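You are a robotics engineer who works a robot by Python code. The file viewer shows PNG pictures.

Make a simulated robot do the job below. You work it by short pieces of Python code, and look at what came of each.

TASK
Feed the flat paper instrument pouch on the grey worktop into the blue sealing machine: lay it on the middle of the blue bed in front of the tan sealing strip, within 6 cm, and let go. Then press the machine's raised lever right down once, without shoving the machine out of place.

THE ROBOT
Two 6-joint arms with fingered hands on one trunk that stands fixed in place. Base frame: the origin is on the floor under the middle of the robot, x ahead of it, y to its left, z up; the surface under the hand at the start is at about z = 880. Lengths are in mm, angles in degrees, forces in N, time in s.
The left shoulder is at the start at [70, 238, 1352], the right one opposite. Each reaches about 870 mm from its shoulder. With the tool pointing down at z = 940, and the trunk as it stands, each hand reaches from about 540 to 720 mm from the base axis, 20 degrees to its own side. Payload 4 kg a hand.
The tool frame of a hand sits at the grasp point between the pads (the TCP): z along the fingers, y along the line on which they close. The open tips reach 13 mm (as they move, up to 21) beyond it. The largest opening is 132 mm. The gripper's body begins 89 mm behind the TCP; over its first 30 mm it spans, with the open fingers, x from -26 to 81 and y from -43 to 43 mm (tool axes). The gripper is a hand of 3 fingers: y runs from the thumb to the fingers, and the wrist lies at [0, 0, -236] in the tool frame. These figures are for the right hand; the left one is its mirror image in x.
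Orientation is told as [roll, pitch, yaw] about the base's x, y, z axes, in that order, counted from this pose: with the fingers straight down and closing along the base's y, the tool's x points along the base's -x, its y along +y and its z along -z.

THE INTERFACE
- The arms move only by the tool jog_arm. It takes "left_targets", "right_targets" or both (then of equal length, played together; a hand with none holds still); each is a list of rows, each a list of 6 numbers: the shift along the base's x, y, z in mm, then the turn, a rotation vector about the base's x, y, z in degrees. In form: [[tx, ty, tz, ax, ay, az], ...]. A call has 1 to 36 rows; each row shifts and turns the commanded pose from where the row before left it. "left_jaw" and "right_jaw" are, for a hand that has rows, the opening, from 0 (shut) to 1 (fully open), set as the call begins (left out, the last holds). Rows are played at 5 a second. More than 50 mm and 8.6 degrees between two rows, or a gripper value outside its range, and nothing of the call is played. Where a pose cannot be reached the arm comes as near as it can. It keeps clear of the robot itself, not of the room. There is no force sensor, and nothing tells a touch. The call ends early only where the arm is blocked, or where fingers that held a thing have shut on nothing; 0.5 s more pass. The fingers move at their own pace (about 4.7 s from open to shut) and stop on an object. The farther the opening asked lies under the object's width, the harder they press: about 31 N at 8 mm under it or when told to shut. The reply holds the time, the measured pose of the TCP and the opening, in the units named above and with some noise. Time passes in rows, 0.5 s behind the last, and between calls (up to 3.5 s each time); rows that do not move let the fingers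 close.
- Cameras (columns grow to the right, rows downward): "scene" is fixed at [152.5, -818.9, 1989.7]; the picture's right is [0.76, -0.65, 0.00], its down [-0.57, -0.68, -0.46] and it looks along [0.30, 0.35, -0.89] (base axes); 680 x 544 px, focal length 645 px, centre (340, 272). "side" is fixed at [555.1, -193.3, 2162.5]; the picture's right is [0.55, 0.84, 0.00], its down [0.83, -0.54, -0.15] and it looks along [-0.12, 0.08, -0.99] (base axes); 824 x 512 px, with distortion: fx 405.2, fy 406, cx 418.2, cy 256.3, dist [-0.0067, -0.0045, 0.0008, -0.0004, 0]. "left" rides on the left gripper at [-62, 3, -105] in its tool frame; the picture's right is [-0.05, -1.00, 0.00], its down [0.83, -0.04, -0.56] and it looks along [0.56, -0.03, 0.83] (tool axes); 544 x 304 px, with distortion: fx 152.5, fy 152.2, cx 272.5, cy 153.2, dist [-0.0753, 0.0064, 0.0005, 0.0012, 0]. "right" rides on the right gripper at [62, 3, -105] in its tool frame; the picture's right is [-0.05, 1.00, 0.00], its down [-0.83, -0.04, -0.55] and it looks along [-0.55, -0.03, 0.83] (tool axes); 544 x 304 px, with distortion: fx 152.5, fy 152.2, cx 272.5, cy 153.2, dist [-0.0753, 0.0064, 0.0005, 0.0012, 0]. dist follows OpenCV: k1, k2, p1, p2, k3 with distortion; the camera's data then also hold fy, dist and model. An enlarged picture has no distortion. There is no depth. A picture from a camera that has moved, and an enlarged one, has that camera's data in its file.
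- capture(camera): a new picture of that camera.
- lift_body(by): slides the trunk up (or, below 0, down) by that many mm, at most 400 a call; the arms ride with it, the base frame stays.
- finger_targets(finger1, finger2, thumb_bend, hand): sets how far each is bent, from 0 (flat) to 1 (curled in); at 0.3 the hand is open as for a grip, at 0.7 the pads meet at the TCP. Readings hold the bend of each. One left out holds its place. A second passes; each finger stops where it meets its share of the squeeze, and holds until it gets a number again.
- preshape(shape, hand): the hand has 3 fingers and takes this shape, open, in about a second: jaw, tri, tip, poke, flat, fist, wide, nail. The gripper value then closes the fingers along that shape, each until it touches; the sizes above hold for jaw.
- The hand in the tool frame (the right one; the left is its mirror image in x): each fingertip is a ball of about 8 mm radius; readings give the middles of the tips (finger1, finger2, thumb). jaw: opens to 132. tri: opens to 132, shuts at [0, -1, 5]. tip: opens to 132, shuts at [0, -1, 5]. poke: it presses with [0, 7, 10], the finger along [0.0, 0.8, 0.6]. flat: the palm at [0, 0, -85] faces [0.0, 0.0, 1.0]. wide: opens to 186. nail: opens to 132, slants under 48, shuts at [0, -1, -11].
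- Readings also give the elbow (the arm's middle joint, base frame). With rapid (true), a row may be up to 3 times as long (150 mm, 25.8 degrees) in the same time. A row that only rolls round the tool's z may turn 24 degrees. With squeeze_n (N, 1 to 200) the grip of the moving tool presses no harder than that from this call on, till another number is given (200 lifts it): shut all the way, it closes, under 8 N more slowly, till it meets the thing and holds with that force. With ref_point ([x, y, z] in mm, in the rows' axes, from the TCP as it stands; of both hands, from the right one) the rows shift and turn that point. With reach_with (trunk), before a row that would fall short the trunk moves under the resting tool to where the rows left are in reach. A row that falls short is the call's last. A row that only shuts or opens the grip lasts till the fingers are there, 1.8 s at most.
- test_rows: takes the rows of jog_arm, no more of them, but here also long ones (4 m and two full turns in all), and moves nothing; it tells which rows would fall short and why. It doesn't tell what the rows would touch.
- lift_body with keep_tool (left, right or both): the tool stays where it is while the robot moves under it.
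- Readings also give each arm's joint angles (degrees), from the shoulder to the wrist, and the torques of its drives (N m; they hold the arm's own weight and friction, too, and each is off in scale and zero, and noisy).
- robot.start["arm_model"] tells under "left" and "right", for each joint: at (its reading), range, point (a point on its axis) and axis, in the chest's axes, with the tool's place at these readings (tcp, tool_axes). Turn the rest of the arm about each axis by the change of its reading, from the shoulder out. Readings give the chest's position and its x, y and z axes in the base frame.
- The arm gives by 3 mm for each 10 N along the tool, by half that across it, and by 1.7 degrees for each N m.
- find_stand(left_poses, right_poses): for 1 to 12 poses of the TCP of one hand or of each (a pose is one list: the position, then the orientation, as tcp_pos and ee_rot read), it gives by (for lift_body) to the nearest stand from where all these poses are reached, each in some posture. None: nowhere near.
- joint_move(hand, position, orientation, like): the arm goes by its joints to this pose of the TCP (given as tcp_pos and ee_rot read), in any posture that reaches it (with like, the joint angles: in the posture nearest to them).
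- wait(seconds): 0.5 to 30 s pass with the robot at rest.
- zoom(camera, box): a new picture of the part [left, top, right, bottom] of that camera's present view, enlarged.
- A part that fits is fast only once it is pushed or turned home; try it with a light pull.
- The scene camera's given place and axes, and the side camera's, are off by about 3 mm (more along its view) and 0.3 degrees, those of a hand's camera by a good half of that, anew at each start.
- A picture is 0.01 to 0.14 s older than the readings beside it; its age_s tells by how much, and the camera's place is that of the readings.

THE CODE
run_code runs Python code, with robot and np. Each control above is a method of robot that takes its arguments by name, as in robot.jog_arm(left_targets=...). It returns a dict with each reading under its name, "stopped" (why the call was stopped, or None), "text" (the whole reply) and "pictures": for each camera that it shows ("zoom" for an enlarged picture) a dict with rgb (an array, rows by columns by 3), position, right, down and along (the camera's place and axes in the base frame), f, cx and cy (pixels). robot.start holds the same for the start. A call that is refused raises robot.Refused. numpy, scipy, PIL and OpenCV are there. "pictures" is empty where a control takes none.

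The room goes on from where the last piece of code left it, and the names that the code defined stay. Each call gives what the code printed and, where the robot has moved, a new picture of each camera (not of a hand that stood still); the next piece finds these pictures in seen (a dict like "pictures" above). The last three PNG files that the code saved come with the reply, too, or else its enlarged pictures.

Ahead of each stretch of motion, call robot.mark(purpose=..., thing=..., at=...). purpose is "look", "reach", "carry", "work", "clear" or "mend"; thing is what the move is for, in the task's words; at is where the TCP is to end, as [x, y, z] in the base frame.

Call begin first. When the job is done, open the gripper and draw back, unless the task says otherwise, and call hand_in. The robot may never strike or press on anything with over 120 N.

Request:
begin()

```text
The code runs in /workdir/runs/start0.
time: 0.0
left_tcp_pos: [313.8, 326.3, 1265.5]
left_ee_rot: [0.1, 0.0, 0.1]
left_opening: 131.9
left_shape: jaw
left_bend: [0.3, 0.3, 0.3]
left_fingertips: [[-12.2, 74.2, 4.5], [11.3, 74.2, 4.7], [0.1, -75.2, 4.7]]
left_joint angles: [15.8, 131.7, 0.0, 135.0, -48.1, 74.9, -56.8]
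left_joint torques: [3.62, 11.07, -0.78, -4.36, -0.08, -0.1, 0.03]
left_elbow: [41.6, 477.1, 1565.0]
right_tcp_pos: [395.6, -512.9, 1303.7]
right_ee_rot: [0.0, 0.0, 0.0]
right_opening: 131.8
right_shape: jaw
right_bend: [0.3, 0.3, 0.3]
right_fingertips: [[11.6, 74.2, 4.5], [-11.6, 73.6, 5.2], [-0.3, -74.4, 3.4]]
right_joint angles: [8.1, 117.3, 0.0, 97.7, -61.9, 94.5, 96.8]
right_joint torques: [6.81, 11.05, -0.86, -2.28, 0.24, 0.0, 0.05]
right_elbow: [77.3, -519.8, 1502.9]
trunk travel left (down, up): [-797.0, 143.0]
chest position: [2.1, -0.3, 1351.7]
chest axes: [[1.0, -0.0002, -0.0013], [0.0002, 1.0, 0.0004], [0.0013, -0.0004, 1.0]]
at 0 s; pictures: scene, right, left, side
```

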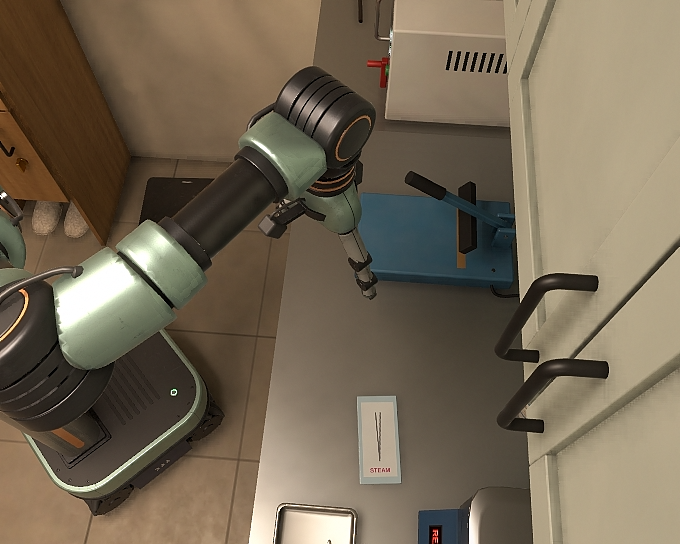

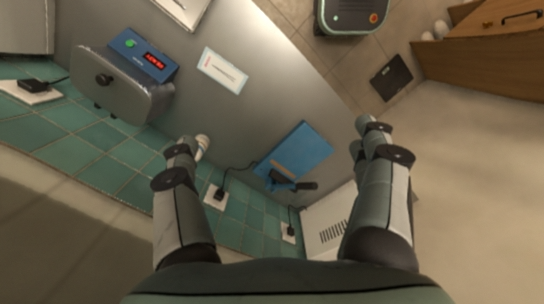

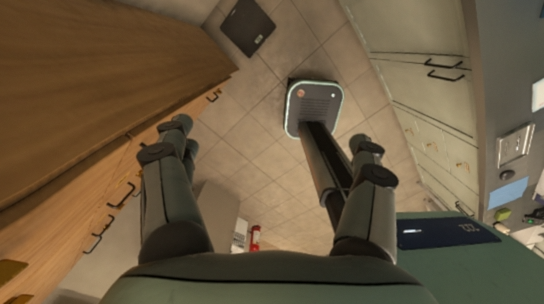

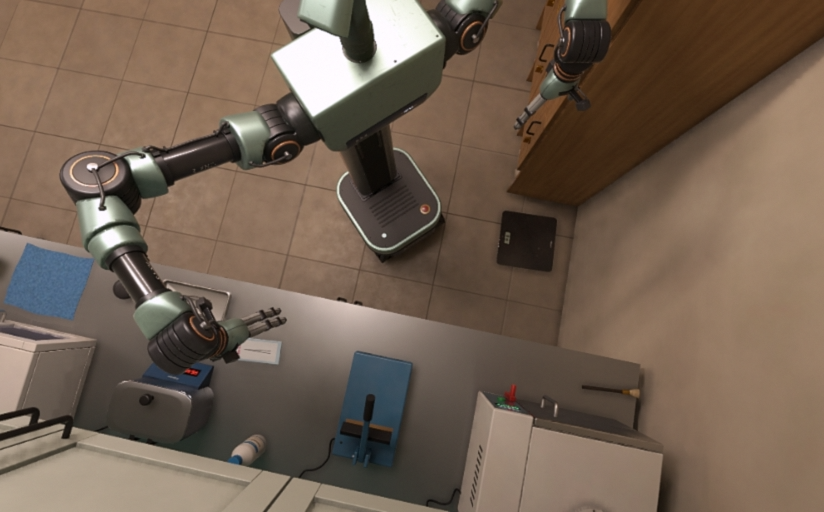

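```python
import json
print(robot.start.keys())
print(robot.start['arm_model'])
for k,v in robot.start['pictures'].items():
    print(k,{a:(b if a!='rgb' else b.shape) for a,b in v.items()})
z1=robot.zoom(camera='scene',box=[320,370,440,500])
z2=robot.zoom(camera='scene',box=[350,150,540,310])
z3=robot.zoom(camera='side',box=[310,335,440,480])
```

```text
dict_keys(['stopped', 'text', 'time', 'left_tcp_pos', 'left_ee_rot', 'left_opening', 'left_shape', 'left_bend', 'left_fingertips', 'left_joint angles', 'left_joint torques', 'left_elbow', 'right_tcp_pos', 'right_ee_rot', 'right_opening', 'right_shape', 'right_bend', 'right_fingertips', 'right_joint angles', 'right_joint torques', 'right_elbow', 'trunk travel left (down, up)', 'chest position', 'chest axes', 'pictures', 'arm_model'])
{'left': {'at': [15.79, 131.72, 0.0, 135.03, -48.09, 74.86, -56.83], 'range': [[-66.0, 170.0], [-23.0, 147.0], [0.0, 0.0], [2.0, 144.0], [-164.0, 164.0], [-115.0, 115.0], [-172.0, 172.0]], 'point': [[68.2, 168.4, 0.5], [68.2, 238.2, 0.4], [50.7, 310.0, 62.0], [38.7, 477.6, 213.7], [136.8, 440.0, 206.8], [310.3, 326.7, 151.2], [310.4, 326.7, 96.2]], 'axis': [[0.0, -1.0, 0.0004], [0.9619, 0.0001, 0.2733], [0.0, 0.0, 0.0], [0.204, 0.6653, -0.7182], [-0.8085, 0.5281, 0.2595], [0.547, 0.8371, 0.0007], [-0.0019, 0.0003, 1.0]], 'slides': [False, False, False, False, False, False, False], 'tcp': [310.7, 326.7, -85.2], 'tool_axes': [[-1.0, -0.0001, -0.0019], [-0.0001, 1.0, -0.0003], [0.0019, -0.0003, -1.0]]}, 'right': {'at': [8.13, 117.33, 0.0, 97.65, -61.9, 94.52, 96.81], 'range': [[-66.0, 170.0], [-23.0, 147.0], [0.0, 0.0], [2.0, 144.0], [-164.0, 164.0], [-115.0, 115.0], [-172.0, 172.0]], 'point': [[68.2, -167.3, 0.6], [68.2, -237.1, 0.6], [61.9, -322.5, 44.4], [76.8, -521.8, 150.7], [178.7, -536.2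, 172.9], [391.0, -510.8, 190.3], [391.1, -510.8, 135.3]], 'axis': [[0.0, -1.0, 0.0004], [-0.9898, -0.0001, -0.1428], [0.0, 0.0, 0.0], [-0.1268, 0.4595, 0.8791], [0.9897, 0.1183, 0.0809], [-0.1187, 0.9929, -0.0003], [0.0022, 0.0, -1.0]], 'slides': [False, False, False, False, False, False, False], 'tcp': [391.5, -510.8, -46.1], 'tool_axes': [[-1.0, -0.0001, -0.0022], [-0.0001, 1.0, 0.0], [0.0022, 0.0, -1.0]]}}
scene {'position': array([ 152.5, -818.9, 1989.7]), 'right': array([ 0.7626, -0.6468,  0.    ]), 'down': array([-0.5734, -0.6761, -0.4626]), 'along': array([ 0.2993,  0.3528, -0.8865]), 'f': 644.7, 'cx': 340.0, 'cy': 272.0, 'age_s': 0.096, 'rgb': (544, 680, 3)}
right {'position': array([ 332.1, -509.2, 1408.9]), 'right': array([0.0523, 0.9986, 0.0011]), 'down': array([ 0.8315, -0.0441,  0.5539]), 'along': array([ 0.5532, -0.0281, -0.8326]), 'f': 152.5, 'cx': 272.5, 'cy': 153.2, 'fy': 152.2, 'dist': array([-0.0753,  0.0064,  0.0005,  0.0012,  0.    ]), 'model': 'radial', 'age_s': 0.078, 'rgb': (304, 544, 3)}
left {'position': array([ 375.1,  328.6, 1371.1]), 'right': array([ 5.190e-02, -9.987e-01, -6.000e-04]), 'down': array([-0.8302, -0.0435,  0.5557]), 'along': array([-0.555 , -0.0284, -0.8313]), 'f': 152.5, 'cx': 272.5, 'cy': 153.2, 'fy': 152.2, 'dist': array([-0.0753,  0.0064,  0.0005,  0.0012,  0.    ]), 'model': 'radial', 'age_s': 0.097, 'rgb': (304, 544, 3)}
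side {'position': array([ 555.1, -193.3, 2162.5]), 'right': array([0.5496, 0.8354, 0.    ]), 'down': array([ 0.8261, -0.5434, -0.1492]), 'along': array([-0.1247,  0.082 , -0.9888]), 'f': 405.2, 'cx': 418.2, 'cy': 256.3, 'fy': 406.0, 'dist': array([-0.0067, -0.0045,  0.0008, -0.0004,  0.    ]), 'model': 'radial', 'age_s': 0.097, 'rgb': (512, 824, 3)}
at 0 s; pictures: 002_zoom.png, 003_zoom.png, 004_zoom.png
```

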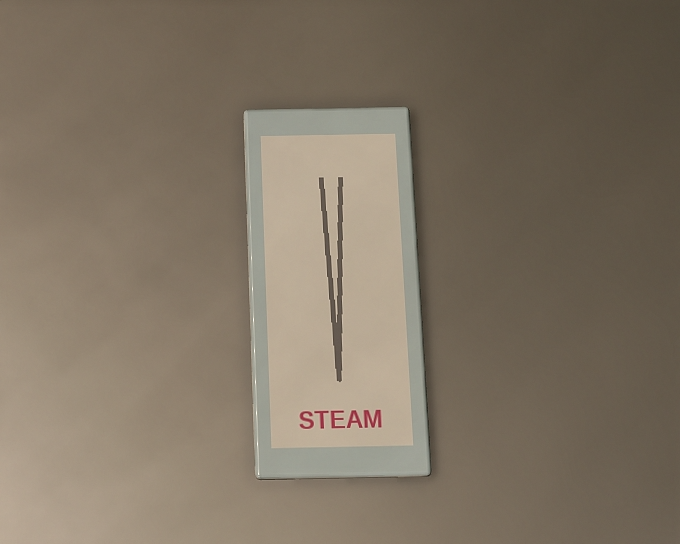

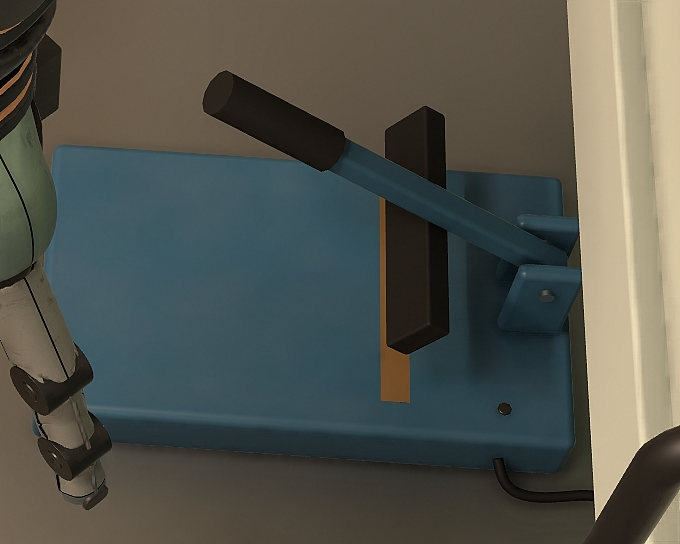

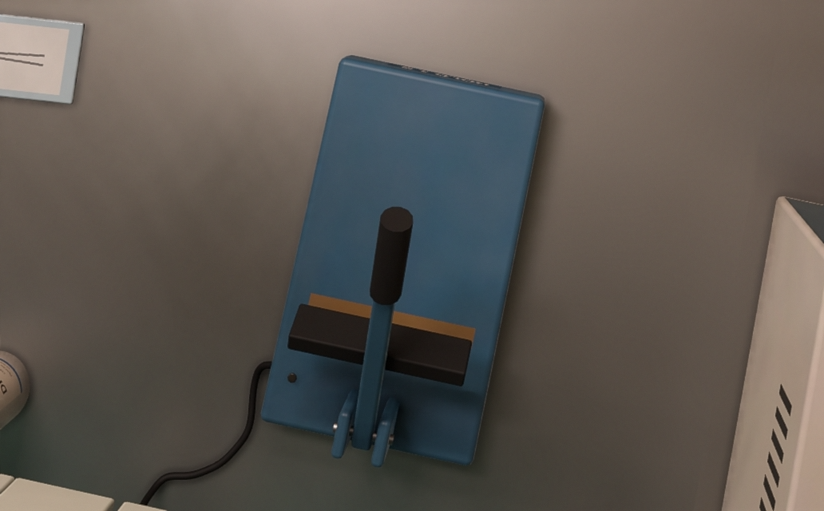

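```python
import cv2
from PIL import Image
def ray(p,u,v):
    fx=p['f'];fy=p.get('fy',fx)
    if 'dist' in p and p['dist'] is not None:
        K=np.array([[fx,0,p['cx']],[0,fy,p['cy']],[0,0,1.]])
        xy=cv2.undistortPointsIter(np.array([[[u,v]]],float),K,np.array(p['dist'],float),None,None,(cv2.TERM_CRITERIA_COUNT|cv2.TERM_CRITERIA_EPS,100,1e-9))[0,0]
    else:
        xy=[(u-p['cx'])/fx,(v-p['cy'])/fy]
    d=np.array(p['right'])*xy[0]+np.array(p['down'])*xy[1]+np.array(p['along'])
    return np.array(p['position'],float),d/np.linalg.norm(d)
def onz(p,u,v,z):
    o,d=ray(p,u,v);return o+d*(z-o[2])/d[2]
def tri(*obs):
    A=np.zeros((3,3));b=np.zeros(3);R=[]
    for p,u,v in obs:
        o,d=ray(p,u,v);M=np.eye(3)-np.outer(d,d);A+=M;b+=M@o;R.append((o,M))
    x=np.linalg.solve(A,b)
    return x,[float(np.linalg.norm(M@(x-o))) for o,M in R]
def proj(p,X):
    X=np.atleast_2d(np.array(X,float))-np.array(p['position'])
    c=np.stack([X@np.array(p['right']),X@np.array(p['down']),X@np.array(p['along'])],1)
    fx=p['f'];fy=p.get('fy',fx)
    K=np.array([[fx,0,p['cx']],[0,fy,p['cy']],[0,0,1.]])
    d=np.array(p['dist'],float) if 'dist' in p and p['dist'] is not None else np.zeros(5)
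    return cv2.projectPoints(c,np.zeros(3),np.zeros(3),K,d)[0][:,0]
np.set_printoptions(precision=1,suppress=True)
Z1=z1['pictures']['zoom'];Z2=z2['pictures']['zoom'];Z3=z3['pictures']['zoom']
for Z in (Z1,Z2,Z3): print({a:(b if a!='rgb' else b.shape) for a,b in Z.items()})
Z4=robot.zoom(camera='side',box=[195,310,325,390])['pictures']['zoom']
Z5=robot.zoom(camera='right',box=[175,35,275,105])['pictures']['zoom']
Z6=robot.zoom(camera='right',box=[235,110,355,205])['pictures']['zoom']
```

```text
{'position': array([ 152.5, -818.9, 1989.7]), 'right': array([ 0.8, -0.6,  0. ]), 'down': array([-0.6, -0.7, -0.5]), 'along': array([ 0.3,  0.4, -0.9]), 'f': 2697.7, 'cx': 172.6, 'cy': -410.1, 'age_s': 0.096, 'rgb': (544, 680, 3)}
{'position': array([ 152.5, -818.9, 1989.7]), 'right': array([ 0.8, -0.6,  0. ]), 'down': array([-0.6, -0.7, -0.5]), 'along': array([ 0.3,  0.4, -0.9]), 'f': 2191.9, 'cx': -17.0, 'cy': 414.8, 'age_s': 0.096, 'rgb': (544, 680, 3)}
{'position': array([ 555.1, -193.3, 2162.5]), 'right': array([0.5, 0.8, 0. ]), 'down': array([ 0.8, -0.5, -0.1]), 'along': array([-0.1,  0.1, -1. ]), 'f': 1427.5, 'cx': 564.2, 'cy': -276.8, 'age_s': 0.097, 'rgb': (511, 824, 3)}
at 0 s; pictures: 005_zoom.png, 006_zoom.png, 007_zoom.png
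```

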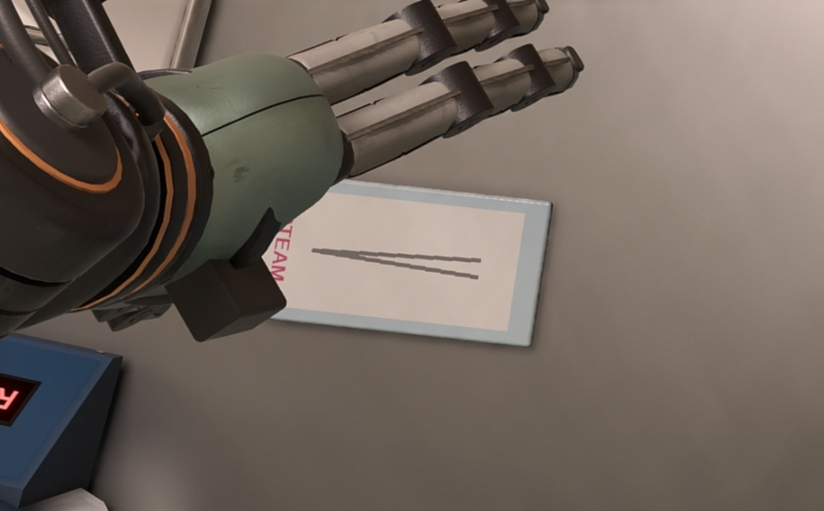

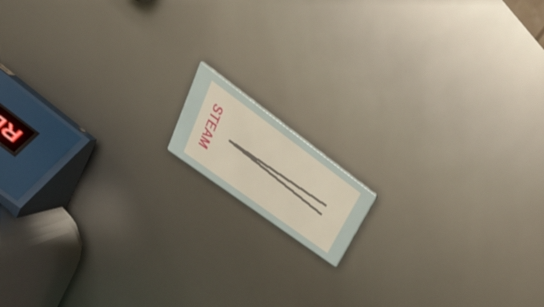

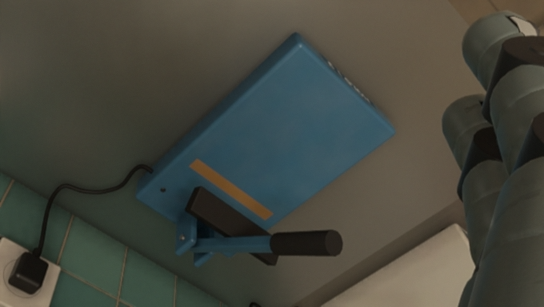

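```python
def T(n,*o):
    x,e=tri(*o);print(n,x,np.array(e));return x
T('TL',(Z1,261,136),(Z4,525,213),(Z5,361,192))
T('TR',(Z1,396,134),(Z4,508,331),(Z5,327,253))
T('tip1',(Z1,321,178),(Z4,481,260),(Z5,326,206))
T('tip2',(Z1,341,178),(Z4,478,277),(Z5,321,214))
T('base',(Z1,339,381),(Z4,312,250),(Z5,229,140))
T('BL',(Z1,271,447),(Z5,212,81))
T('BR',(Z1,413,445),(Z5,182,152))
print('sealer')
T('strip near front',(Z2,381,401),(Z3,310,293),(Z6,197,159))
T('strip near back',(Z2,410,402),(Z6,189,166))
T('strip far front',(Z3,476,328),(Z6,273,213))
T('lamp',(Z2,505,408),(Z3,292,378),(Z6,163,190))
T('handle end',(Z2,218,94),(Z3,396,219),(Z6,334,243))
T('pivot near',(Z2,548,296),(Z3,335,427),(Z6,182,238))
T('front far corner',(Z2,57,147),(Z3,543,98),(Z6,395,131))
T('front near corner',(Z3,342,60),(Z6,298,37))
T('back far corner',(Z2,560,179),(Z3,472,462))
T('back near corner',(Z2,573,440),(Z3,263,419),(Z6,137,198))
```

```text
TL [ 384.5 -599.   889. ] [2.2 2.1 0.1]
TR [ 428.4 -634.7  888.5] [1.9 2.3 0.4]
tip1 [ 392.3 -628.5  889.1] [1.7 2.4 0.8]
tip2 [ 398.4 -633.8  889. ] [1.9 2.3 0.4]
base [ 343.1 -694.3  889.2] [1.7 2.3 0.8]
BL [ 306.9 -696.8  887.5] [0.2 0.2]
BR [ 350.  -732.7  889.1] [0.2 0.2]
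sealer
strip near front [ 683.  -529.2  924.7] [1.7 1.6 0.2]
strip near back [ 698.7 -539.7  918.5] [0.7 0.7]
strip far front [ 781.2 -429.8  921.4] [0.8 0.8]
lamp [ 731.4 -576.4  924.4] [2.  1.5 0.6]
handle end [ 655.7 -403.3 1101. ] [1.5 1.3 0.3]
pivot near [ 775.1 -553.8  968.7] [2.2 1.7 0.7]
front far corner [ 659.8 -283.9  916.8] [3.2 3.5 1.3]
front near corner [ 536.2 -409.4  906.2] [0.2 0.2]
back far corner [ 869.4 -490.7  917.9] [2.7 2.7]
back near corner [ 746.1 -613.3  921.8] [2.6 1.6 1.3]
at 0 s; pictures: none, as the robot has not moved
```

```python
for n,uv in dict(TL=(245,110),TR=(408,107),BL=(256,478),BR=(431,475)).items(): print(n,onz(Z1,*uv,889))
for n,uv in dict(TL=(552,203),TR=(530,347)).items(): print('side',n,onz(Z4,*uv,889))
for n,uv in dict(TL=(377,195),TR=(336,267),BL=(202,61),BR=(167,149)).items(): print('right',n,onz(Z5,*uv,889))
Za=robot.zoom(camera='scene',box=[345,455,415,500])['pictures']['zoom']
Zb=robot.zoom(camera='right',box=[190,40,256,100])['pictures']['zoom']
Zc=robot.zoom(camera='side',box=[255,330,305,372])['pictures']['zoom']
```

```text
TL [ 388.5 -587.5  889. ]
TR [ 441.4 -630.7  889. ]
BL [ 294.6 -702.1  889. ]
BR [ 347.8 -745.7  889. ]
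side TL [ 385.9 -584.5  889. ]
side TR [ 439. -628.  889.]
right TL [ 387.3 -586.4  889. ]
right TR [ 440.2 -629.1  889. ]
right BL [ 294.9 -699.9  889. ]
right BR [ 347.2 -743.6  889. ]
at 0 s; pictures: 008_zoom.png, 009_zoom.png, 010_zoom.png
```

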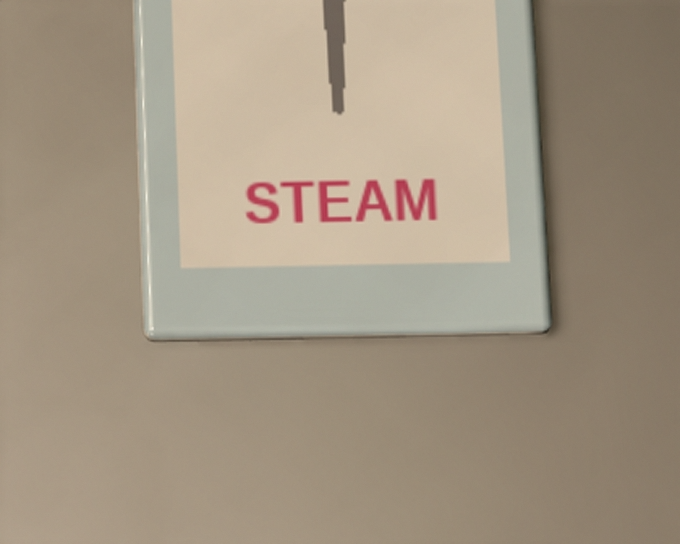

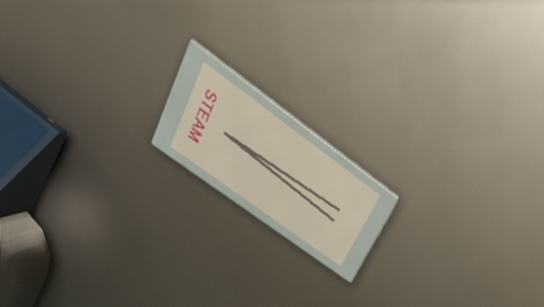

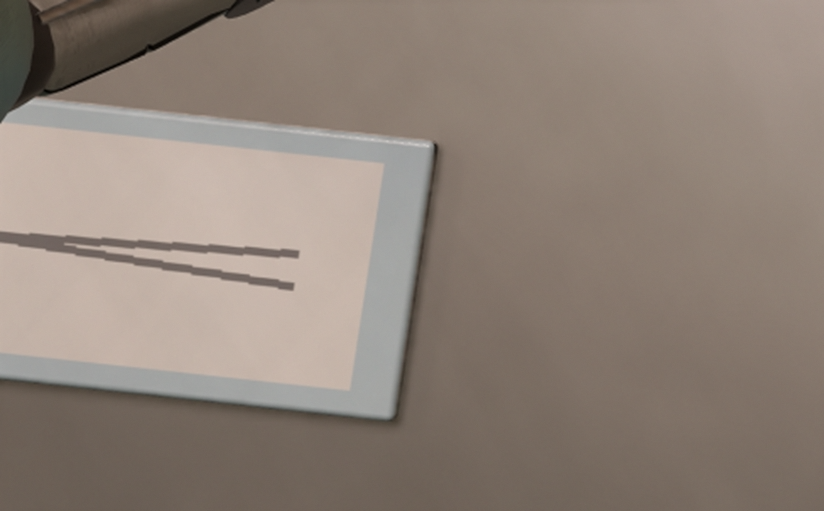

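```python
Zd=robot.zoom(camera='scene',box=[220,50,420,310])['pictures']['zoom']
Ze=robot.zoom(camera='side',box=[110,260,300,390])['pictures']['zoom']
tcp=np.array(robot.start['right_tcp_pos'])
def drawrings(Z,name):
    im=Z['rgb'].copy()
    for h,r in [(89,30),(138,40),(160,40),(181,40),(236,55)]:
        t=np.linspace(0,2*np.pi,60)
        P=tcp+np.stack([r*np.cos(t),r*np.sin(t),h+0*t],1)
        cv2.polylines(im,[proj(Z,P).round().astype(np.int32)],True,(255,255,0),1)
    cv2.polylines(im,[proj(Z,[tcp,tcp+[0,0,236]]).round().astype(np.int32)],False,(255,0,0),1)
    Image.fromarray(im).save(name)
drawrings(Zd,'a.png');drawrings(Ze,'b.png')
```

```text
at 0 s; pictures: a.png, b.png
```

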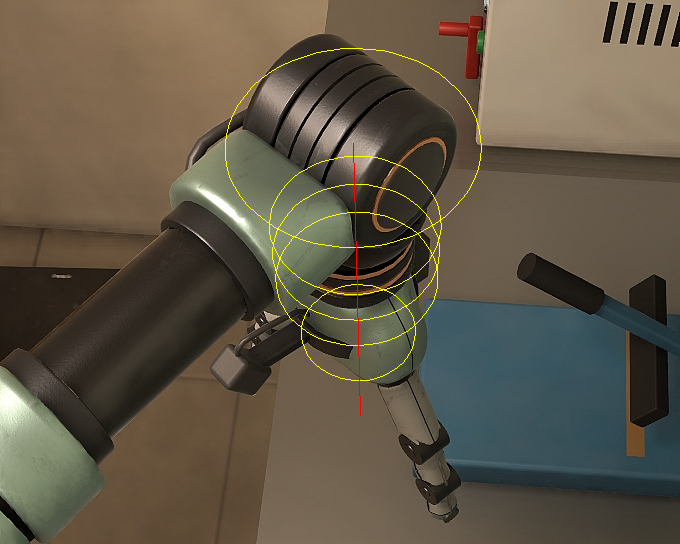

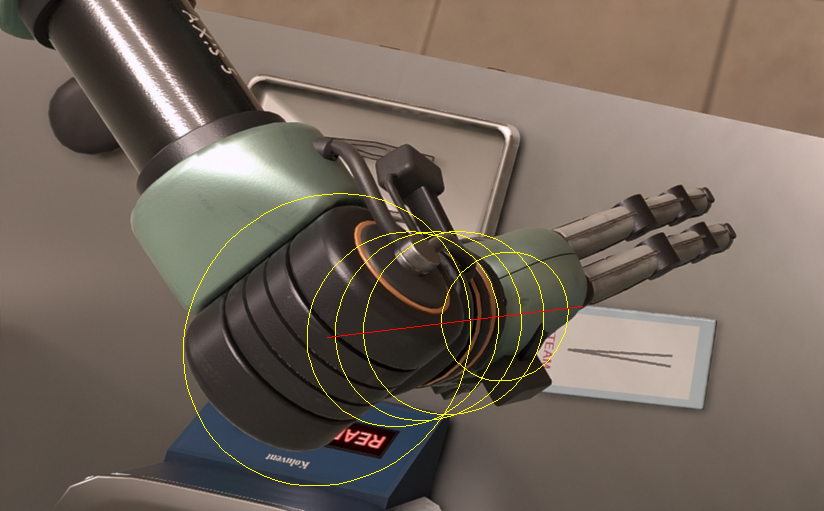

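```python
Zf=robot.zoom(camera='scene',box=[310,140,400,240])['pictures']['zoom']
Zg=robot.zoom(camera='side',box=[195,315,275,375])['pictures']['zoom']
Zh=robot.zoom(camera='side',box=[0,330,330,512])['pictures']['zoom']
```

```text
at 0 s; pictures: 013_zoom.png, 014_zoom.png, 015_zoom.png
```

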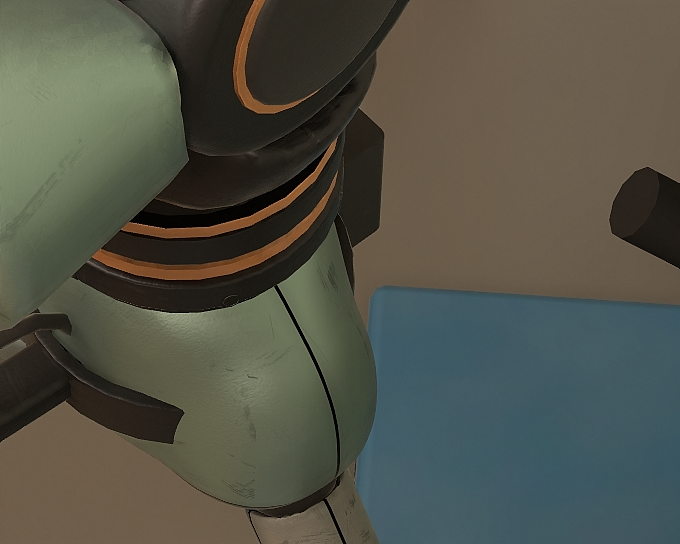

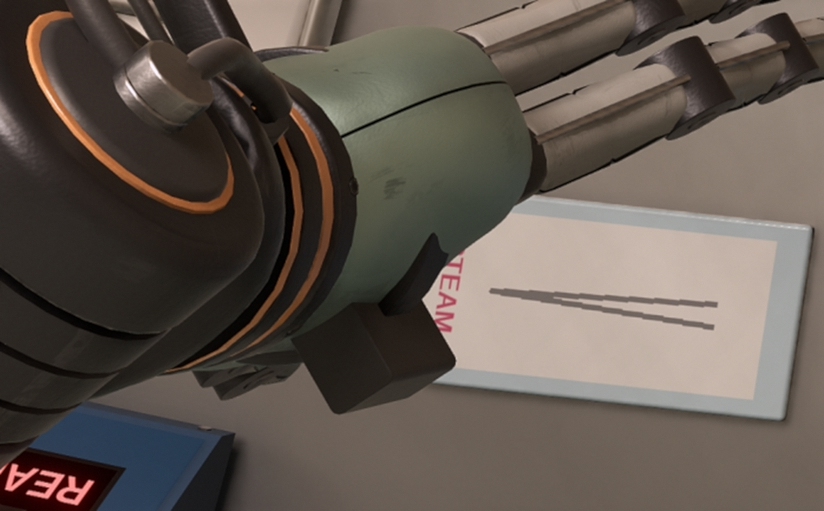

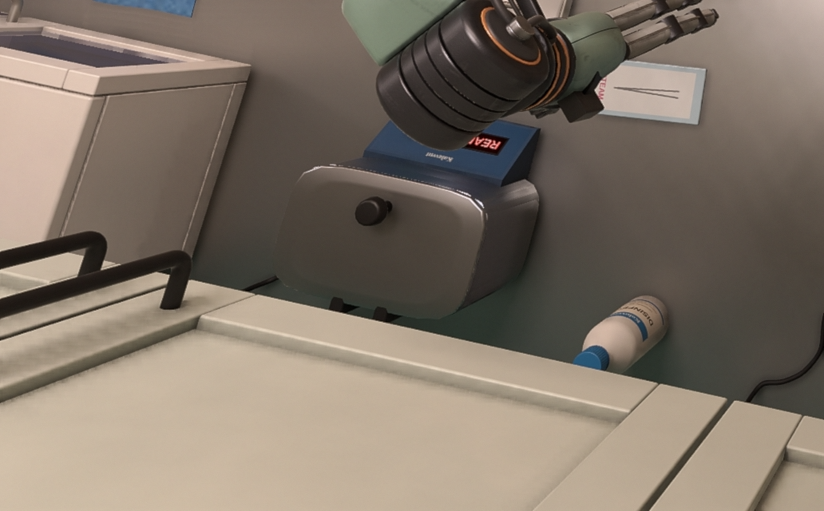

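```python
print(T('box top',(Zf,383,131),(Zg,337,413))-tcp)
print(T('box bot',(Zf,379,229),(Zg,404,398))-tcp)
S=robot.start['pictures']
T('cup handle foot',(S['scene'],536,356),(Zh,171,306))
T('cup handle foot2',(S['scene'],541,426),(Zh,88,276))
T('cup door corner',(S['scene'],524,385),(Zh,178,279))
for uv in [(320,0),(288,250),(250,540)]: print('edge scene',onz(S['scene'],*uv,880))
for uv in [(0,232),(240,282),(450,323),(640,363)]: print('edge side',onz(S['side'],*uv,880))
for uv in [(255,2),(300,52),(350,112)]: print('edge right',onz(S['right'],*uv,880))
for uv in [(510,130),(520,300),(531,540)]: print('cup scene',onz(S['scene'],*uv,1400))
for uv in [(255,294),(660,383)]: print('cup side',onz(Zh,*uv,1400))
print('bath front corner',onz(S['scene'],418,512,880),onz(Z5,96,141,880),T('c',(Z5,95,139),(Z4,122,356)))
print('tray corner',onz(S['scene'],356,511,895))
print('bath top', T('b',(Zh,486,205),(S['scene'],480,490)))
```

```text
box top [ 438.7 -516.5 1438.9] [1.5 1.5]
[ 43.1  -3.6 135.2]
box bot [ 438.6 -517.1 1407.2] [1.4 1.4]
[ 43.   -4.2 103.5]
cup handle foot [ 401.6 -781.  1471.1] [1.1 1.1]
cup handle foot2 [ 356.5 -821.6 1471.4] [4.6 4.6]
cup door corner [ 383.8 -789.9 1447.8] [2.1 2.1]
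edge scene [983.3 237.5 880. ]
edge scene [ 480.5 -273.4  880. ]
edge scene [ 105.7 -652.2  880. ]
edge side [ -425.9 -1184.2   880. ]
edge side [ 151.2 -604.5  880. ]
edge side [ 623.6 -119.5  880. ]
edge side [1047.5  302.9  880. ]
edge right [ 201.5 -548.6  880. ]
edge right [ 327.1 -427.   880. ]
edge right [ 519.6 -238.8  880. ]
cup scene [ 623.5 -570.  1400. ]
cup scene [ 469.5 -726.  1400. ]
cup scene [ 309.3 -884.4 1400. ]
cup side [ 411.2 -785.4 1400. ]
cup side [ 627.  -568.5 1400. ]
c [ 337.6 -785.7  908.5] [0.1 0.1]
bath front corner [ 339.2 -794.9  880. ] [ 339.3 -801.1  880. ] [ 337.6 -785.7  908.5]
tray corner [ 261.8 -729.8  895. ]
b [ 400.2 -830.4 1016.2] [6.2 6.2]
bath top [ 400.2 -830.4 1016.2]
at 0 s; pictures: none, as the robot has not moved
```

```python
from scipy.spatial.transform import Rotation as Rot, Slerp
R0=Rot.from_matrix(np.diag([-1.,1,-1]))
def E(r): return Rot.from_euler('xyz',r,degrees=True)
def rows_from(Ps,Rs):
    return [list(map(float,np.r_[Ps[i+1]-Ps[i],(Rs[i+1]*Rs[i].inv()).as_rotvec(degrees=True)])) for i in range(len(Ps)-1)]
def ease(n):
    t=np.linspace(0,1,n+1);return t*t*(3-2*t)
def bez(C,t):
    C=[np.array(c,float) for c in C]
    while len(C)>1: C=[(1-t)*a+t*b for a,b in zip(C[:-1],C[1:])]
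    return C[0]
def path(C,r0,r1,n,rot_span=(0,1)):
    tt=np.linspace(0,1,400);B=np.array([bez(C,t) for t in tt])
    L=np.r_[0,np.cumsum(np.linalg.norm(np.diff(B,axis=0),axis=1))];L/=L[-1]
    s=ease(n);Ps=np.stack([np.interp(s,L,B[:,k]) for k in range(3)],1)
    sl=Slerp([0,1],Rot.concatenate([E(r0),E(r1)]))
    u=np.clip((np.linspace(0,1,n+1)-rot_span[0])/(rot_span[1]-rot_span[0]),0,1);u=u*u*(3-2*u)
    return Ps,[sl(x) for x in u]
def show(r):
    for k in ['stopped','time','right_tcp_pos','right_ee_rot','right_opening','right_bend','right_fingertips','right_joint angles','right_joint torques','right_elbow','chest position']: print(k,r.get(k))
pc=np.array([367.5,-665.0,889]);ang=50.8
ul=np.array([np.cos(np.radians(ang)),np.sin(np.radians(ang)),0])
cmdP=np.array(robot.start['right_tcp_pos']);cmdR=[0,0,0]
pre=pc-56*ul;pre[2]=955
Ps,Rs=path([cmdP,pre+[0,0,110],pre],cmdR,[0,-4,ang],15)
rows=rows_from(Ps,Rs);print(np.array(rows))
print(robot.test_rows(right_targets=rows+[[0,0,-55,0,0,0]])['text'])
sa=np.array([np.cos(np.radians(-44.6)),np.sin(np.radians(-44.6)),0]);sb=np.array([-sa[1],sa[0],0]);so=np.array([598,-347,0.])
W=[cmdP,pre,pre+[0,0,40],so-60*sa+[0,0,985],so+30*sa+[0,0,942],so+0*sa+[0,0,1150],so+100*sa+[0,0,1130],so+60*sa+[0,0,985]]
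WR=[E(x) for x in [[0,0,0],[0,-4,ang],[0,-4,ang],[0,-5,-44.6],[0,-5,-44.6],[0,-5,-44.6],[0,0,-44.6],[0,0,-44.6]]]
print(robot.test_rows(right_targets=rows_from(W,WR))['text'])
```

```text
[[ -1.1  -3.2  -4.    0.   -0.    0.6]
 [ -3.   -9.1 -11.2   0.1  -0.1   1.8]
 [ -4.5 -13.9 -17.4   0.1  -0.2   2.8]
 [ -5.8 -17.7 -22.7   0.1  -0.3   3.6]
 [ -6.6 -20.4 -26.9   0.1  -0.3   4.3]
 [ -7.1 -22.  -30.3   0.2  -0.3   4.7]
 [ -7.3 -22.4 -32.7   0.2  -0.4   5. ]
 [ -7.1 -21.8 -34.    0.2  -0.4   5.1]
 [ -6.5 -19.9 -34.4   0.2  -0.4   5. ]
 [ -5.5 -17.1 -33.6   0.2  -0.3   4.7]
 [ -4.3 -13.2 -31.5   0.1  -0.3   4.3]
 [ -2.9  -8.8 -27.8   0.1  -0.3   3.6]
 [ -1.4  -4.5 -22.3   0.1  -0.2   2.8]
 [ -0.4  -1.3 -14.7   0.1  -0.1   1.8]
 [ -0.   -0.1  -5.2   0.   -0.    0.6]]
right hand would fall short: row 4, 5, 6, 7, 8, 9, 10, 11, 12, 13, 14, 15, 16 (row 4: joint 5 at its end (1 is at the shoulder); short by 21.0 mm and 2.0 degrees; another posture of the arm reaches the last pose; with reach_with the robot looks for a place from which the rows are in reach)
right fingertips at the last pose, as now bent (base frame): [[265.0, -669.0, 895.0], [280.0, -650.0, 897.0], [388.0, -754.0, 897.0]]
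right hand would fall short: row 1, 2, 3, 4, 5, 6, 7 (row 1: joint 5 at its end (1 is at the shoulder); short by 350.0 mm and 44.0 degrees; another posture of the arm reaches the last pose; with reach_with the robot looks for a place from which the rows are in reach)
right fingertips at the last pose, as now bent (base frame): [[682.0, -326.0, 981.0], [699.0, -343.0, 981.0], [586.0, -441.0, 982.0]]
at 0 s; pictures: scene, side
```

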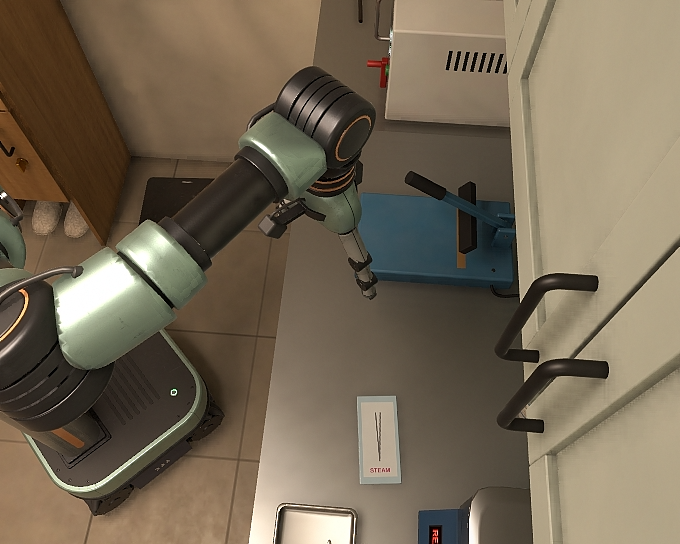

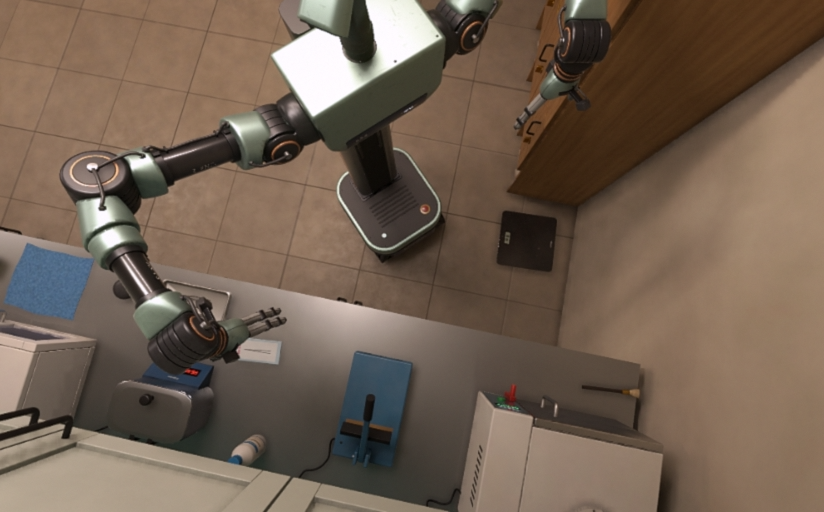

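```python
from scipy.optimize import least_squares
AM=robot.start['arm_model']['right']
q0=np.array(AM['at']);lo=np.array(AM['range'])[:,0];hi=np.array(AM['range'])[:,1]
AP=np.array(AM['point']);AX=np.array(AM['axis'])
idx=[0,1,3,4,5,6]
def rodr(a,t):
    a=a/np.linalg.norm(a);K=np.array([[0,-a[2],a[1]],[a[2],0,-a[0]],[-a[1],a[0],0]]);return np.eye(3)+np.sin(t)*K+(1-np.cos(t))*K@K
def fk(q,cz=1351.7):
    R=np.eye(3);t=np.zeros(3);pts=[];c=np.array([2.1,-0.3,cz])
    for i in range(7):
        pts.append(R@AP[i]+t+c)
        if i==2: continue
        Ri=rodr(AX[i],np.radians(q[i]-q0[i]))
        t=t+R@(AP[i]-Ri@AP[i]);R=R@Ri
    return R@np.array(AM['tcp'])+t+c, R@np.array(AM['tool_axes']).T, np.array(pts)
def ik(P,Rr,qs,cz=1351.7):
    Rt=(Rr*R0).as_matrix()
    def f(x):
        q=np.zeros(7);q[idx]=x;p,R,_=fk(q,cz)
        return np.r_[p-P,200*Rot.from_matrix(R@Rt.T).as_rotvec()]
    s=least_squares(f,np.array(qs)[idx],method='lm');q=np.zeros(7);q[idx]=s.x
    return q,np.linalg.norm(s.fun)
def allik(P,Rr,cz=1351.7,n=40):
    rng=np.random.default_rng(0);out=[]
    for _ in range(n):
        q,e=ik(P,Rr,rng.uniform(lo,hi),cz);q=(q+180)%360-180
        if e<0.5 and np.all(q>=lo-1e-6) and np.all(q<=hi+1e-6) and not any(np.abs(q-o).max()<1 for o in out): out.append(q)
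    return out
q=q0.copy()
for P,Rr in zip(Ps,Rs):
    q,e=ik(P,Rr,q);print(P,q,round(e,1),fk(q)[2][3])
g=pre.copy();g[2]=901
keys={'start':(cmdP,[0,0,0]),'grip':(g,[0,-4,ang]),'place':(so+30*sa+[0,0,942],[0,-5,-44.6]),'lever':(so+100*sa+[0,0,1130],[0,0,-44.6]),'down':(so+60*sa+[0,0,990],[0,0,-44.6])}
for k,(P,r) in keys.items():
    print(k,P)
    for q in allik(P,E(r)): print('   ',q,'elbow',fk(q)[2][3])
```

```text
[ 395.6 -512.9 1303.7] [  7.3 117.7   0.   97.1 -61.7  94.   96.3] 0.0 [  80.9 -521.2 1503.9]
[ 394.5 -516.1 1299.7] [  8.  116.1   0.   97.2 -63.2  94.8  95.9] 0.0 [  80.2 -525.3 1496.1]
[ 391.6 -525.2 1288.5] [ 10.4 111.1   0.   97.5 -67.7  97.5  94.6] 0.0 [  78.7 -536.4 1471.4]
[ 387.1 -539.2 1271.1] [ 16.7 100.7   0.   97.7 -76.9 104.8  92.6] 0.0 [  81.7 -552.3 1418.4]
[ 381.3 -556.9 1248.4] [ 22.7  90.    0.   95.3 -87.3 113.6  87.1] 7.6 [  97.9 -558.  1364. ]
[ 374.7 -577.3 1221.5] [ 18.3  90.    0.   91.1 -88.6 111.3  78.3] 18.3 [  98.7 -558.  1361.9]
[ 367.5 -599.3 1191.2] [ 13.1  90.    0.   86.  -89.4 107.9  68.4] 27.3 [  99.4 -558.  1359.3]
[ 360.3 -621.7 1158.5] [  7.4  90.    0.   80.5 -89.2 103.3  57.9] 33.2 [ 100.  -558.  1356.4]
[ 353.2 -643.5 1124.5] [  1.2  90.    0.   75.  -87.7  97.6  47.2] 35.3 [ 100.2 -558.  1353.1]
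[ 346.7 -663.4 1090.1] [ -5.4  90.    0.   70.2 -85.1  91.1  36.9] 33.6 [ 100.1 -558.  1349.7]
[ 341.2 -680.5 1056.5] [-12.2  90.    0.   66.5 -81.6  84.1  27.7] 28.9 [  99.6 -558.  1346.2]
[ 336.9 -693.7 1025. ] [-18.7  90.    0.   64.2 -77.8  77.1  20. ] 22.1 [  98.7 -558.  1342.9]
[ 334.  -702.5  997.1] [-24.4  90.    0.   63.3 -74.4  70.7  14.1] 14.7 [  97.6 -558.  1340.1]
[ 332.6 -706.9  974.9] [-28.9  90.    0.   63.4 -71.8  65.5  10. ] 8.0 [  96.5 -558.  1338. ]
[ 332.1 -708.3  960.2] [-31.7  90.    0.   63.9 -70.3  62.    7.7] 3.3 [  95.8 -558.  1336.8]
[ 332.1 -708.4  955. ] [-32.7  90.    0.   64.1 -69.8  60.7   7. ] 1.6 [  95.5 -558.  1336.3]
start [ 395.6 -512.9 1303.7]
    [  7.3 117.7   0.   97.1 -61.7  94.   96.3] elbow [  80.9 -521.2 1503.9]
    [  7.3 117.7   0.   97.1 118.3 -94.  -83.7] elbow [  80.9 -521.2 1503.9]
grip [ 332.1 -708.4  901. ]
    [ -8.5  69.9   0.   57.6 -98.4  71.8   6. ] elbow [  83.9 -538.5 1239.2]
place [ 619.4 -368.1  942. ]
    [ 39.9  13.7   0.   62.8   7.6 -99.4 -52.4] elbow [ 293.5 -313.3 1133. ]
lever [ 669.2 -417.2 1130. ]
    [  73.5   17.5    0.    34.3    5.2 -108.5  -60.6] elbow [ 372.  -333.8 1294.6]
down [ 640.7 -389.1  990. ]
    [  52.3   16.     0.    49.1   10.  -102.3  -56.1] elbow [ 332.6 -325.9 1187.9]
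at 0 s; pictures: none, as the robot has not moved
```

```python
def SP(s,b,z): return so+s*sa+b*sb+np.array([0,0,z])
def tiltR(yaw,tb,ts=0):
    # tool leaning: tip toward +sb by tb, toward +sa by ts
    return Rot.from_rotvec(np.radians(tb)*sa-np.radians(ts)*sb)*E([0,0,yaw])
qg=np.array([-8.5,69.9,0,57.6,-98.4,71.8,6.])
for off,z in [(56,901),(45,930),(35,950),(30,960),(20,970),(0,970),(0,1000)]:
    P=pc-off*ul;P[2]=z
    q,e=ik(P,E([0,-4,ang]),qg);print(off,z,q,round(e,1))
pre=pc-25*ul;pre[2]=965
qp,_=ik(pre,E([0,-4,ang]),qg)
qs=np.array(robot.start['right_joint angles'])
for t in np.linspace(0,1,9):
    p,R,pts=fk(qs+(qp-qs)*t);print(p,np.round(R[:,2]*100),'wrist',pts[5],'d',round((pts[5][0]-pts[5][1])*.707))
qq=np.array([40,20,0,55,-160,95,40.])
for name,P,Rr in [('place4',SP(98,-60,942),tiltR(45.4,4)),('place6',SP(98,-60,942),tiltR(45.4,6)),('above',SP(98,-75,965),tiltR(45.4,6)),('up',SP(90,-85,1060),tiltR(45.4,12)),('up2',SP(90,-60,1160),tiltR(45.4,18)),
   ('top',SP(105,0,1125),tiltR(45.4,18)),('mid',SP(72,0,1060),tiltR(45.4,18)),('down',SP(62,0,990),tiltR(45.4,18)),('down12',SP(62,0,990),tiltR(45.4,12))]:
    q,e=ik(P,Rr,qq);w=fk(q)[2][5];print(name,P,Rr.as_euler('xyz',degrees=True),q,round(e,1),'wrist',w,round((w[0]-w[1])*.707),'elbow',fk(q)[2][3])
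```

```text
56 901 [ -8.5  69.9   0.   57.6 -98.4  71.8   6. ] 0.0
45 930 [-15.7  76.9   0.   63.6 -90.4  69.5  10.3] 0.0
35 950 [-24.1  84.5   0.   67.4 -80.9  65.   12.6] 0.0
30 960 [-30.3  90.    0.   68.4 -73.4  61.5  12.4] 1.5
20 970 [-28.   90.    0.   69.6 -75.1  63.6  14.4] 3.4
0 970 [-27.1  90.    0.   73.1 -77.3  63.   18.5] 0.7
0 1000 [-21.8  90.    0.   72.1 -78.8  69.9  18.5] 8.4
[ 393.6 -510.8 1305.2] [   0.    0. -100.] wrist [ 393.2 -510.9 1541.6] d 639
[ 413.  -526.5 1270.1] [   2.    4. -100.] wrist [ 408.2 -537.  1506.3] d 668
[ 427.1 -544.3 1231.7] [   4.    8. -100.] wrist [ 418.3 -563.  1467.2] d 694
[ 434.8 -564.2 1190.2] [  5.  10. -99.] wrist [ 422.8 -588.5 1425.1] d 715
[ 435.5 -585.9 1146.3] [  6.  12. -99.] wrist [ 421.  -613.3 1380.7] d 731
[ 428.2 -609.3 1100.6] [  7.  12. -99.] wrist [ 412.6 -637.  1334.9] d 742
[ 412.4 -634.  1054.3] [  6.  11. -99.] wrist [ 397.1 -659.4 1288.8] d 747
[ 387.4 -659.4 1008.3] [  6.   9. -99.] wrist [ 374.4 -680.2 1243.5] d 746
[ 353.  -685.1  964.3] [   4.    6. -100.] wrist [ 344.5 -699.1 1200.1] d 738
place4 [ 625.6 -458.5  942. ] [ 0.  -4.  45.4] [  50.1   23.7    0.    41.  -161.4   91.7   27. ] 0.0 wrist [ 614.1 -470.3 1177.8] 767 elbow [ 314.8 -366.6 1187.4]
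place6 [ 625.6 -458.5  942. ] [ 0.  -6.  45.4] [  48.8   24.6    0.    42.7 -158.7   91.4   27. ] 0.0 wrist [ 608.3 -476.1 1177.1] 767 elbow [ 309.4 -371.1 1183.2]
above [ 615.1 -469.2  965. ] [ 0.  -6.  45.4] [  46.8   27.     0.    49.3 -156.3   96.2   27.9] 0.0 wrist [ 597.8 -486.8 1200.1] 767 elbow [ 299.1 -383.1 1178.9]
up [ 602.4 -470.7 1060. ] [  0.  -12.   45.4] [  45.7   33.9    0.    65.  -143.9  107.6   33.5] 0.0 wrist [ 567.9 -505.7 1291.2] 759 elbow [ 281.9 -416.3 1188.3]
up2 [ 620.  -452.9 1160. ] [  0.  -18.   45.4] [  55.9   34.1    0.    65.8 -140.2  114.7   37.1] 0.0 wrist [ 568.7 -504.9 1384.8] 759 elbow [ 307.2 -417.2 1228.9]
top [ 672.8 -420.7 1125. ] [  0.  -18.   45.4] [  61.8   25.8    0.    51.3 -150.3  105.9   33. ] 0.0 wrist [ 621.5 -472.7 1349.8] 774 elbow [ 339.1 -376.9 1242.8]
mid [ 649.3 -397.6 1060. ] [  0.  -18.   45.4] [  48.5   25.7    0.    63.3 -146.1  103.4   37.3] 0.0 wrist [ 598.  -449.6 1284.8] 741 elbow [ 306.7 -376.6 1183.8]
down [ 642.1 -390.5  990. ] [  0.  -18.   45.4] [  42.    24.5    0.    61.9 -146.2   95.6   35.8] 0.0 wrist [ 590.9 -442.6 1214.8] 731 elbow [ 288.1 -370.2 1155.8]
down12 [ 642.1 -390.5  990. ] [  0.  -12.   45.4] [  45.4   21.6    0.    58.5 -154.3   98.7   35.2] 0.0 wrist [ 607.7 -425.5 1221.2] 730 elbow [ 303.8 -355.5 1164.7]
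at 0 s; pictures: none, as the robot has not moved
```

```python
pre=pc-25*ul;pre[2]=945
cmdR=[0,-5,ang]
qp,e=ik(pre,E(cmdR),qg);print(pre,qp,e)
g=pc-56*ul;g[2]=902
print(ik(g,E(cmdR),qg))
assert e<0.1
robot.mark(purpose='reach',thing='paper instrument pouch',at=[float(x) for x in g])
r=robot.joint_move(hand='right',position=[float(x) for x in pre],orientation=cmdR,like=[float(x) for x in qp])
show(r);cmdP=pre.copy()
```

```text
[ 351.7 -684.4  945. ] [-19.2  80.9   0.   67.5 -85.6  67.6  13.4] 1.469964127526957e-13
(array([ -8.7,  70.2,   0. ,  57. , -96.8,  71.6,   5. ]), np.float64(2.6162979623028254e-13))
stopped None
time 3.4
right_tcp_pos [351.4, -683.4, 944.3]
right_ee_rot [0.1, -4.9, 50.7]
right_opening 131.8
right_bend [0.3, 0.3, 0.3]
right_fingertips [[11.6, 74.2, 4.5], [-11.6, 73.6, 5.2], [-0.3, -74.4, 3.4]]
right_joint angles [-20.9, 82.1, 0.0, 68.1, -83.9, 66.6, 13.7]
right_joint torques [5.45, 14.37, -0.93, 0.35, 0.28, -0.05, 0.09]
right_elbow [82.4, -554.8, 1299.7]
chest position [2.0, -0.7, 1351.7]
at 3 s; pictures: scene, right, side
```

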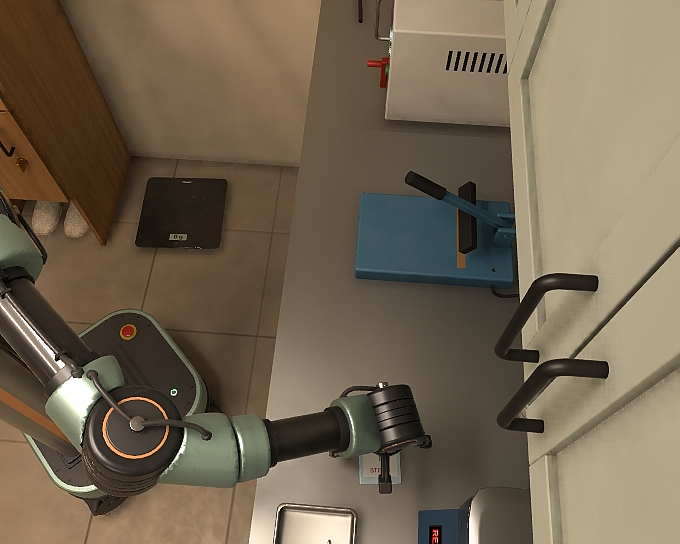

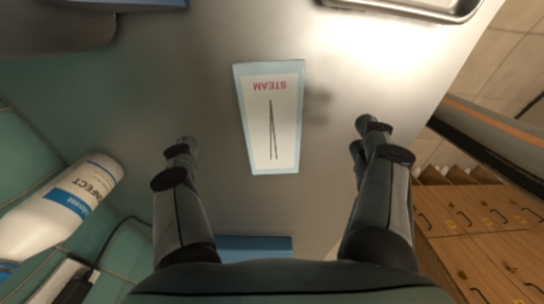

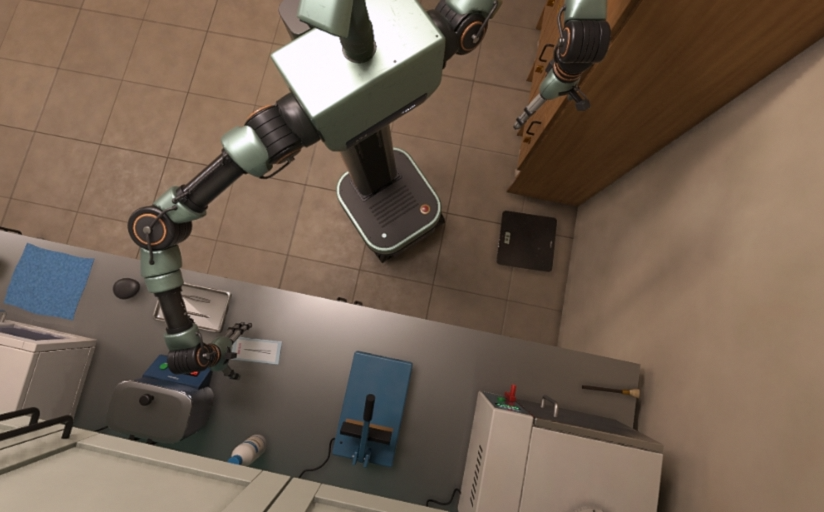

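```python
H1=robot.zoom(camera='right',box=[160,50,380,182])['pictures']['zoom']
H2=robot.zoom(camera='right',box=[224,50,315,101])['pictures']['zoom']
H3=robot.zoom(camera='right',box=[228,132,319,183])['pictures']['zoom']
def up(Z,name,k=2): Image.fromarray(Z['rgb']).resize((Z['rgb'].shape[1]*k,Z['rgb'].shape[0]*k),Image.BICUBIC).save(name)
up(H1,'h1.png');up(H2,'h2.png');up(H3,'h3.png')
print({a:b for a,b in H2.items() if a!='rgb'})
```

```text
{'position': array([ 304.3, -737.3, 1044. ]), 'right': array([-0.7,  0.7,  0. ]), 'down': array([0.5, 0.6, 0.6]), 'along': array([ 0.4,  0.5, -0.8]), 'f': 843.6, 'cx': 290.5, 'cy': 599.3, 'age_s': 0.084}
at 3 s; pictures: h1.png, h2.png, h3.png
```

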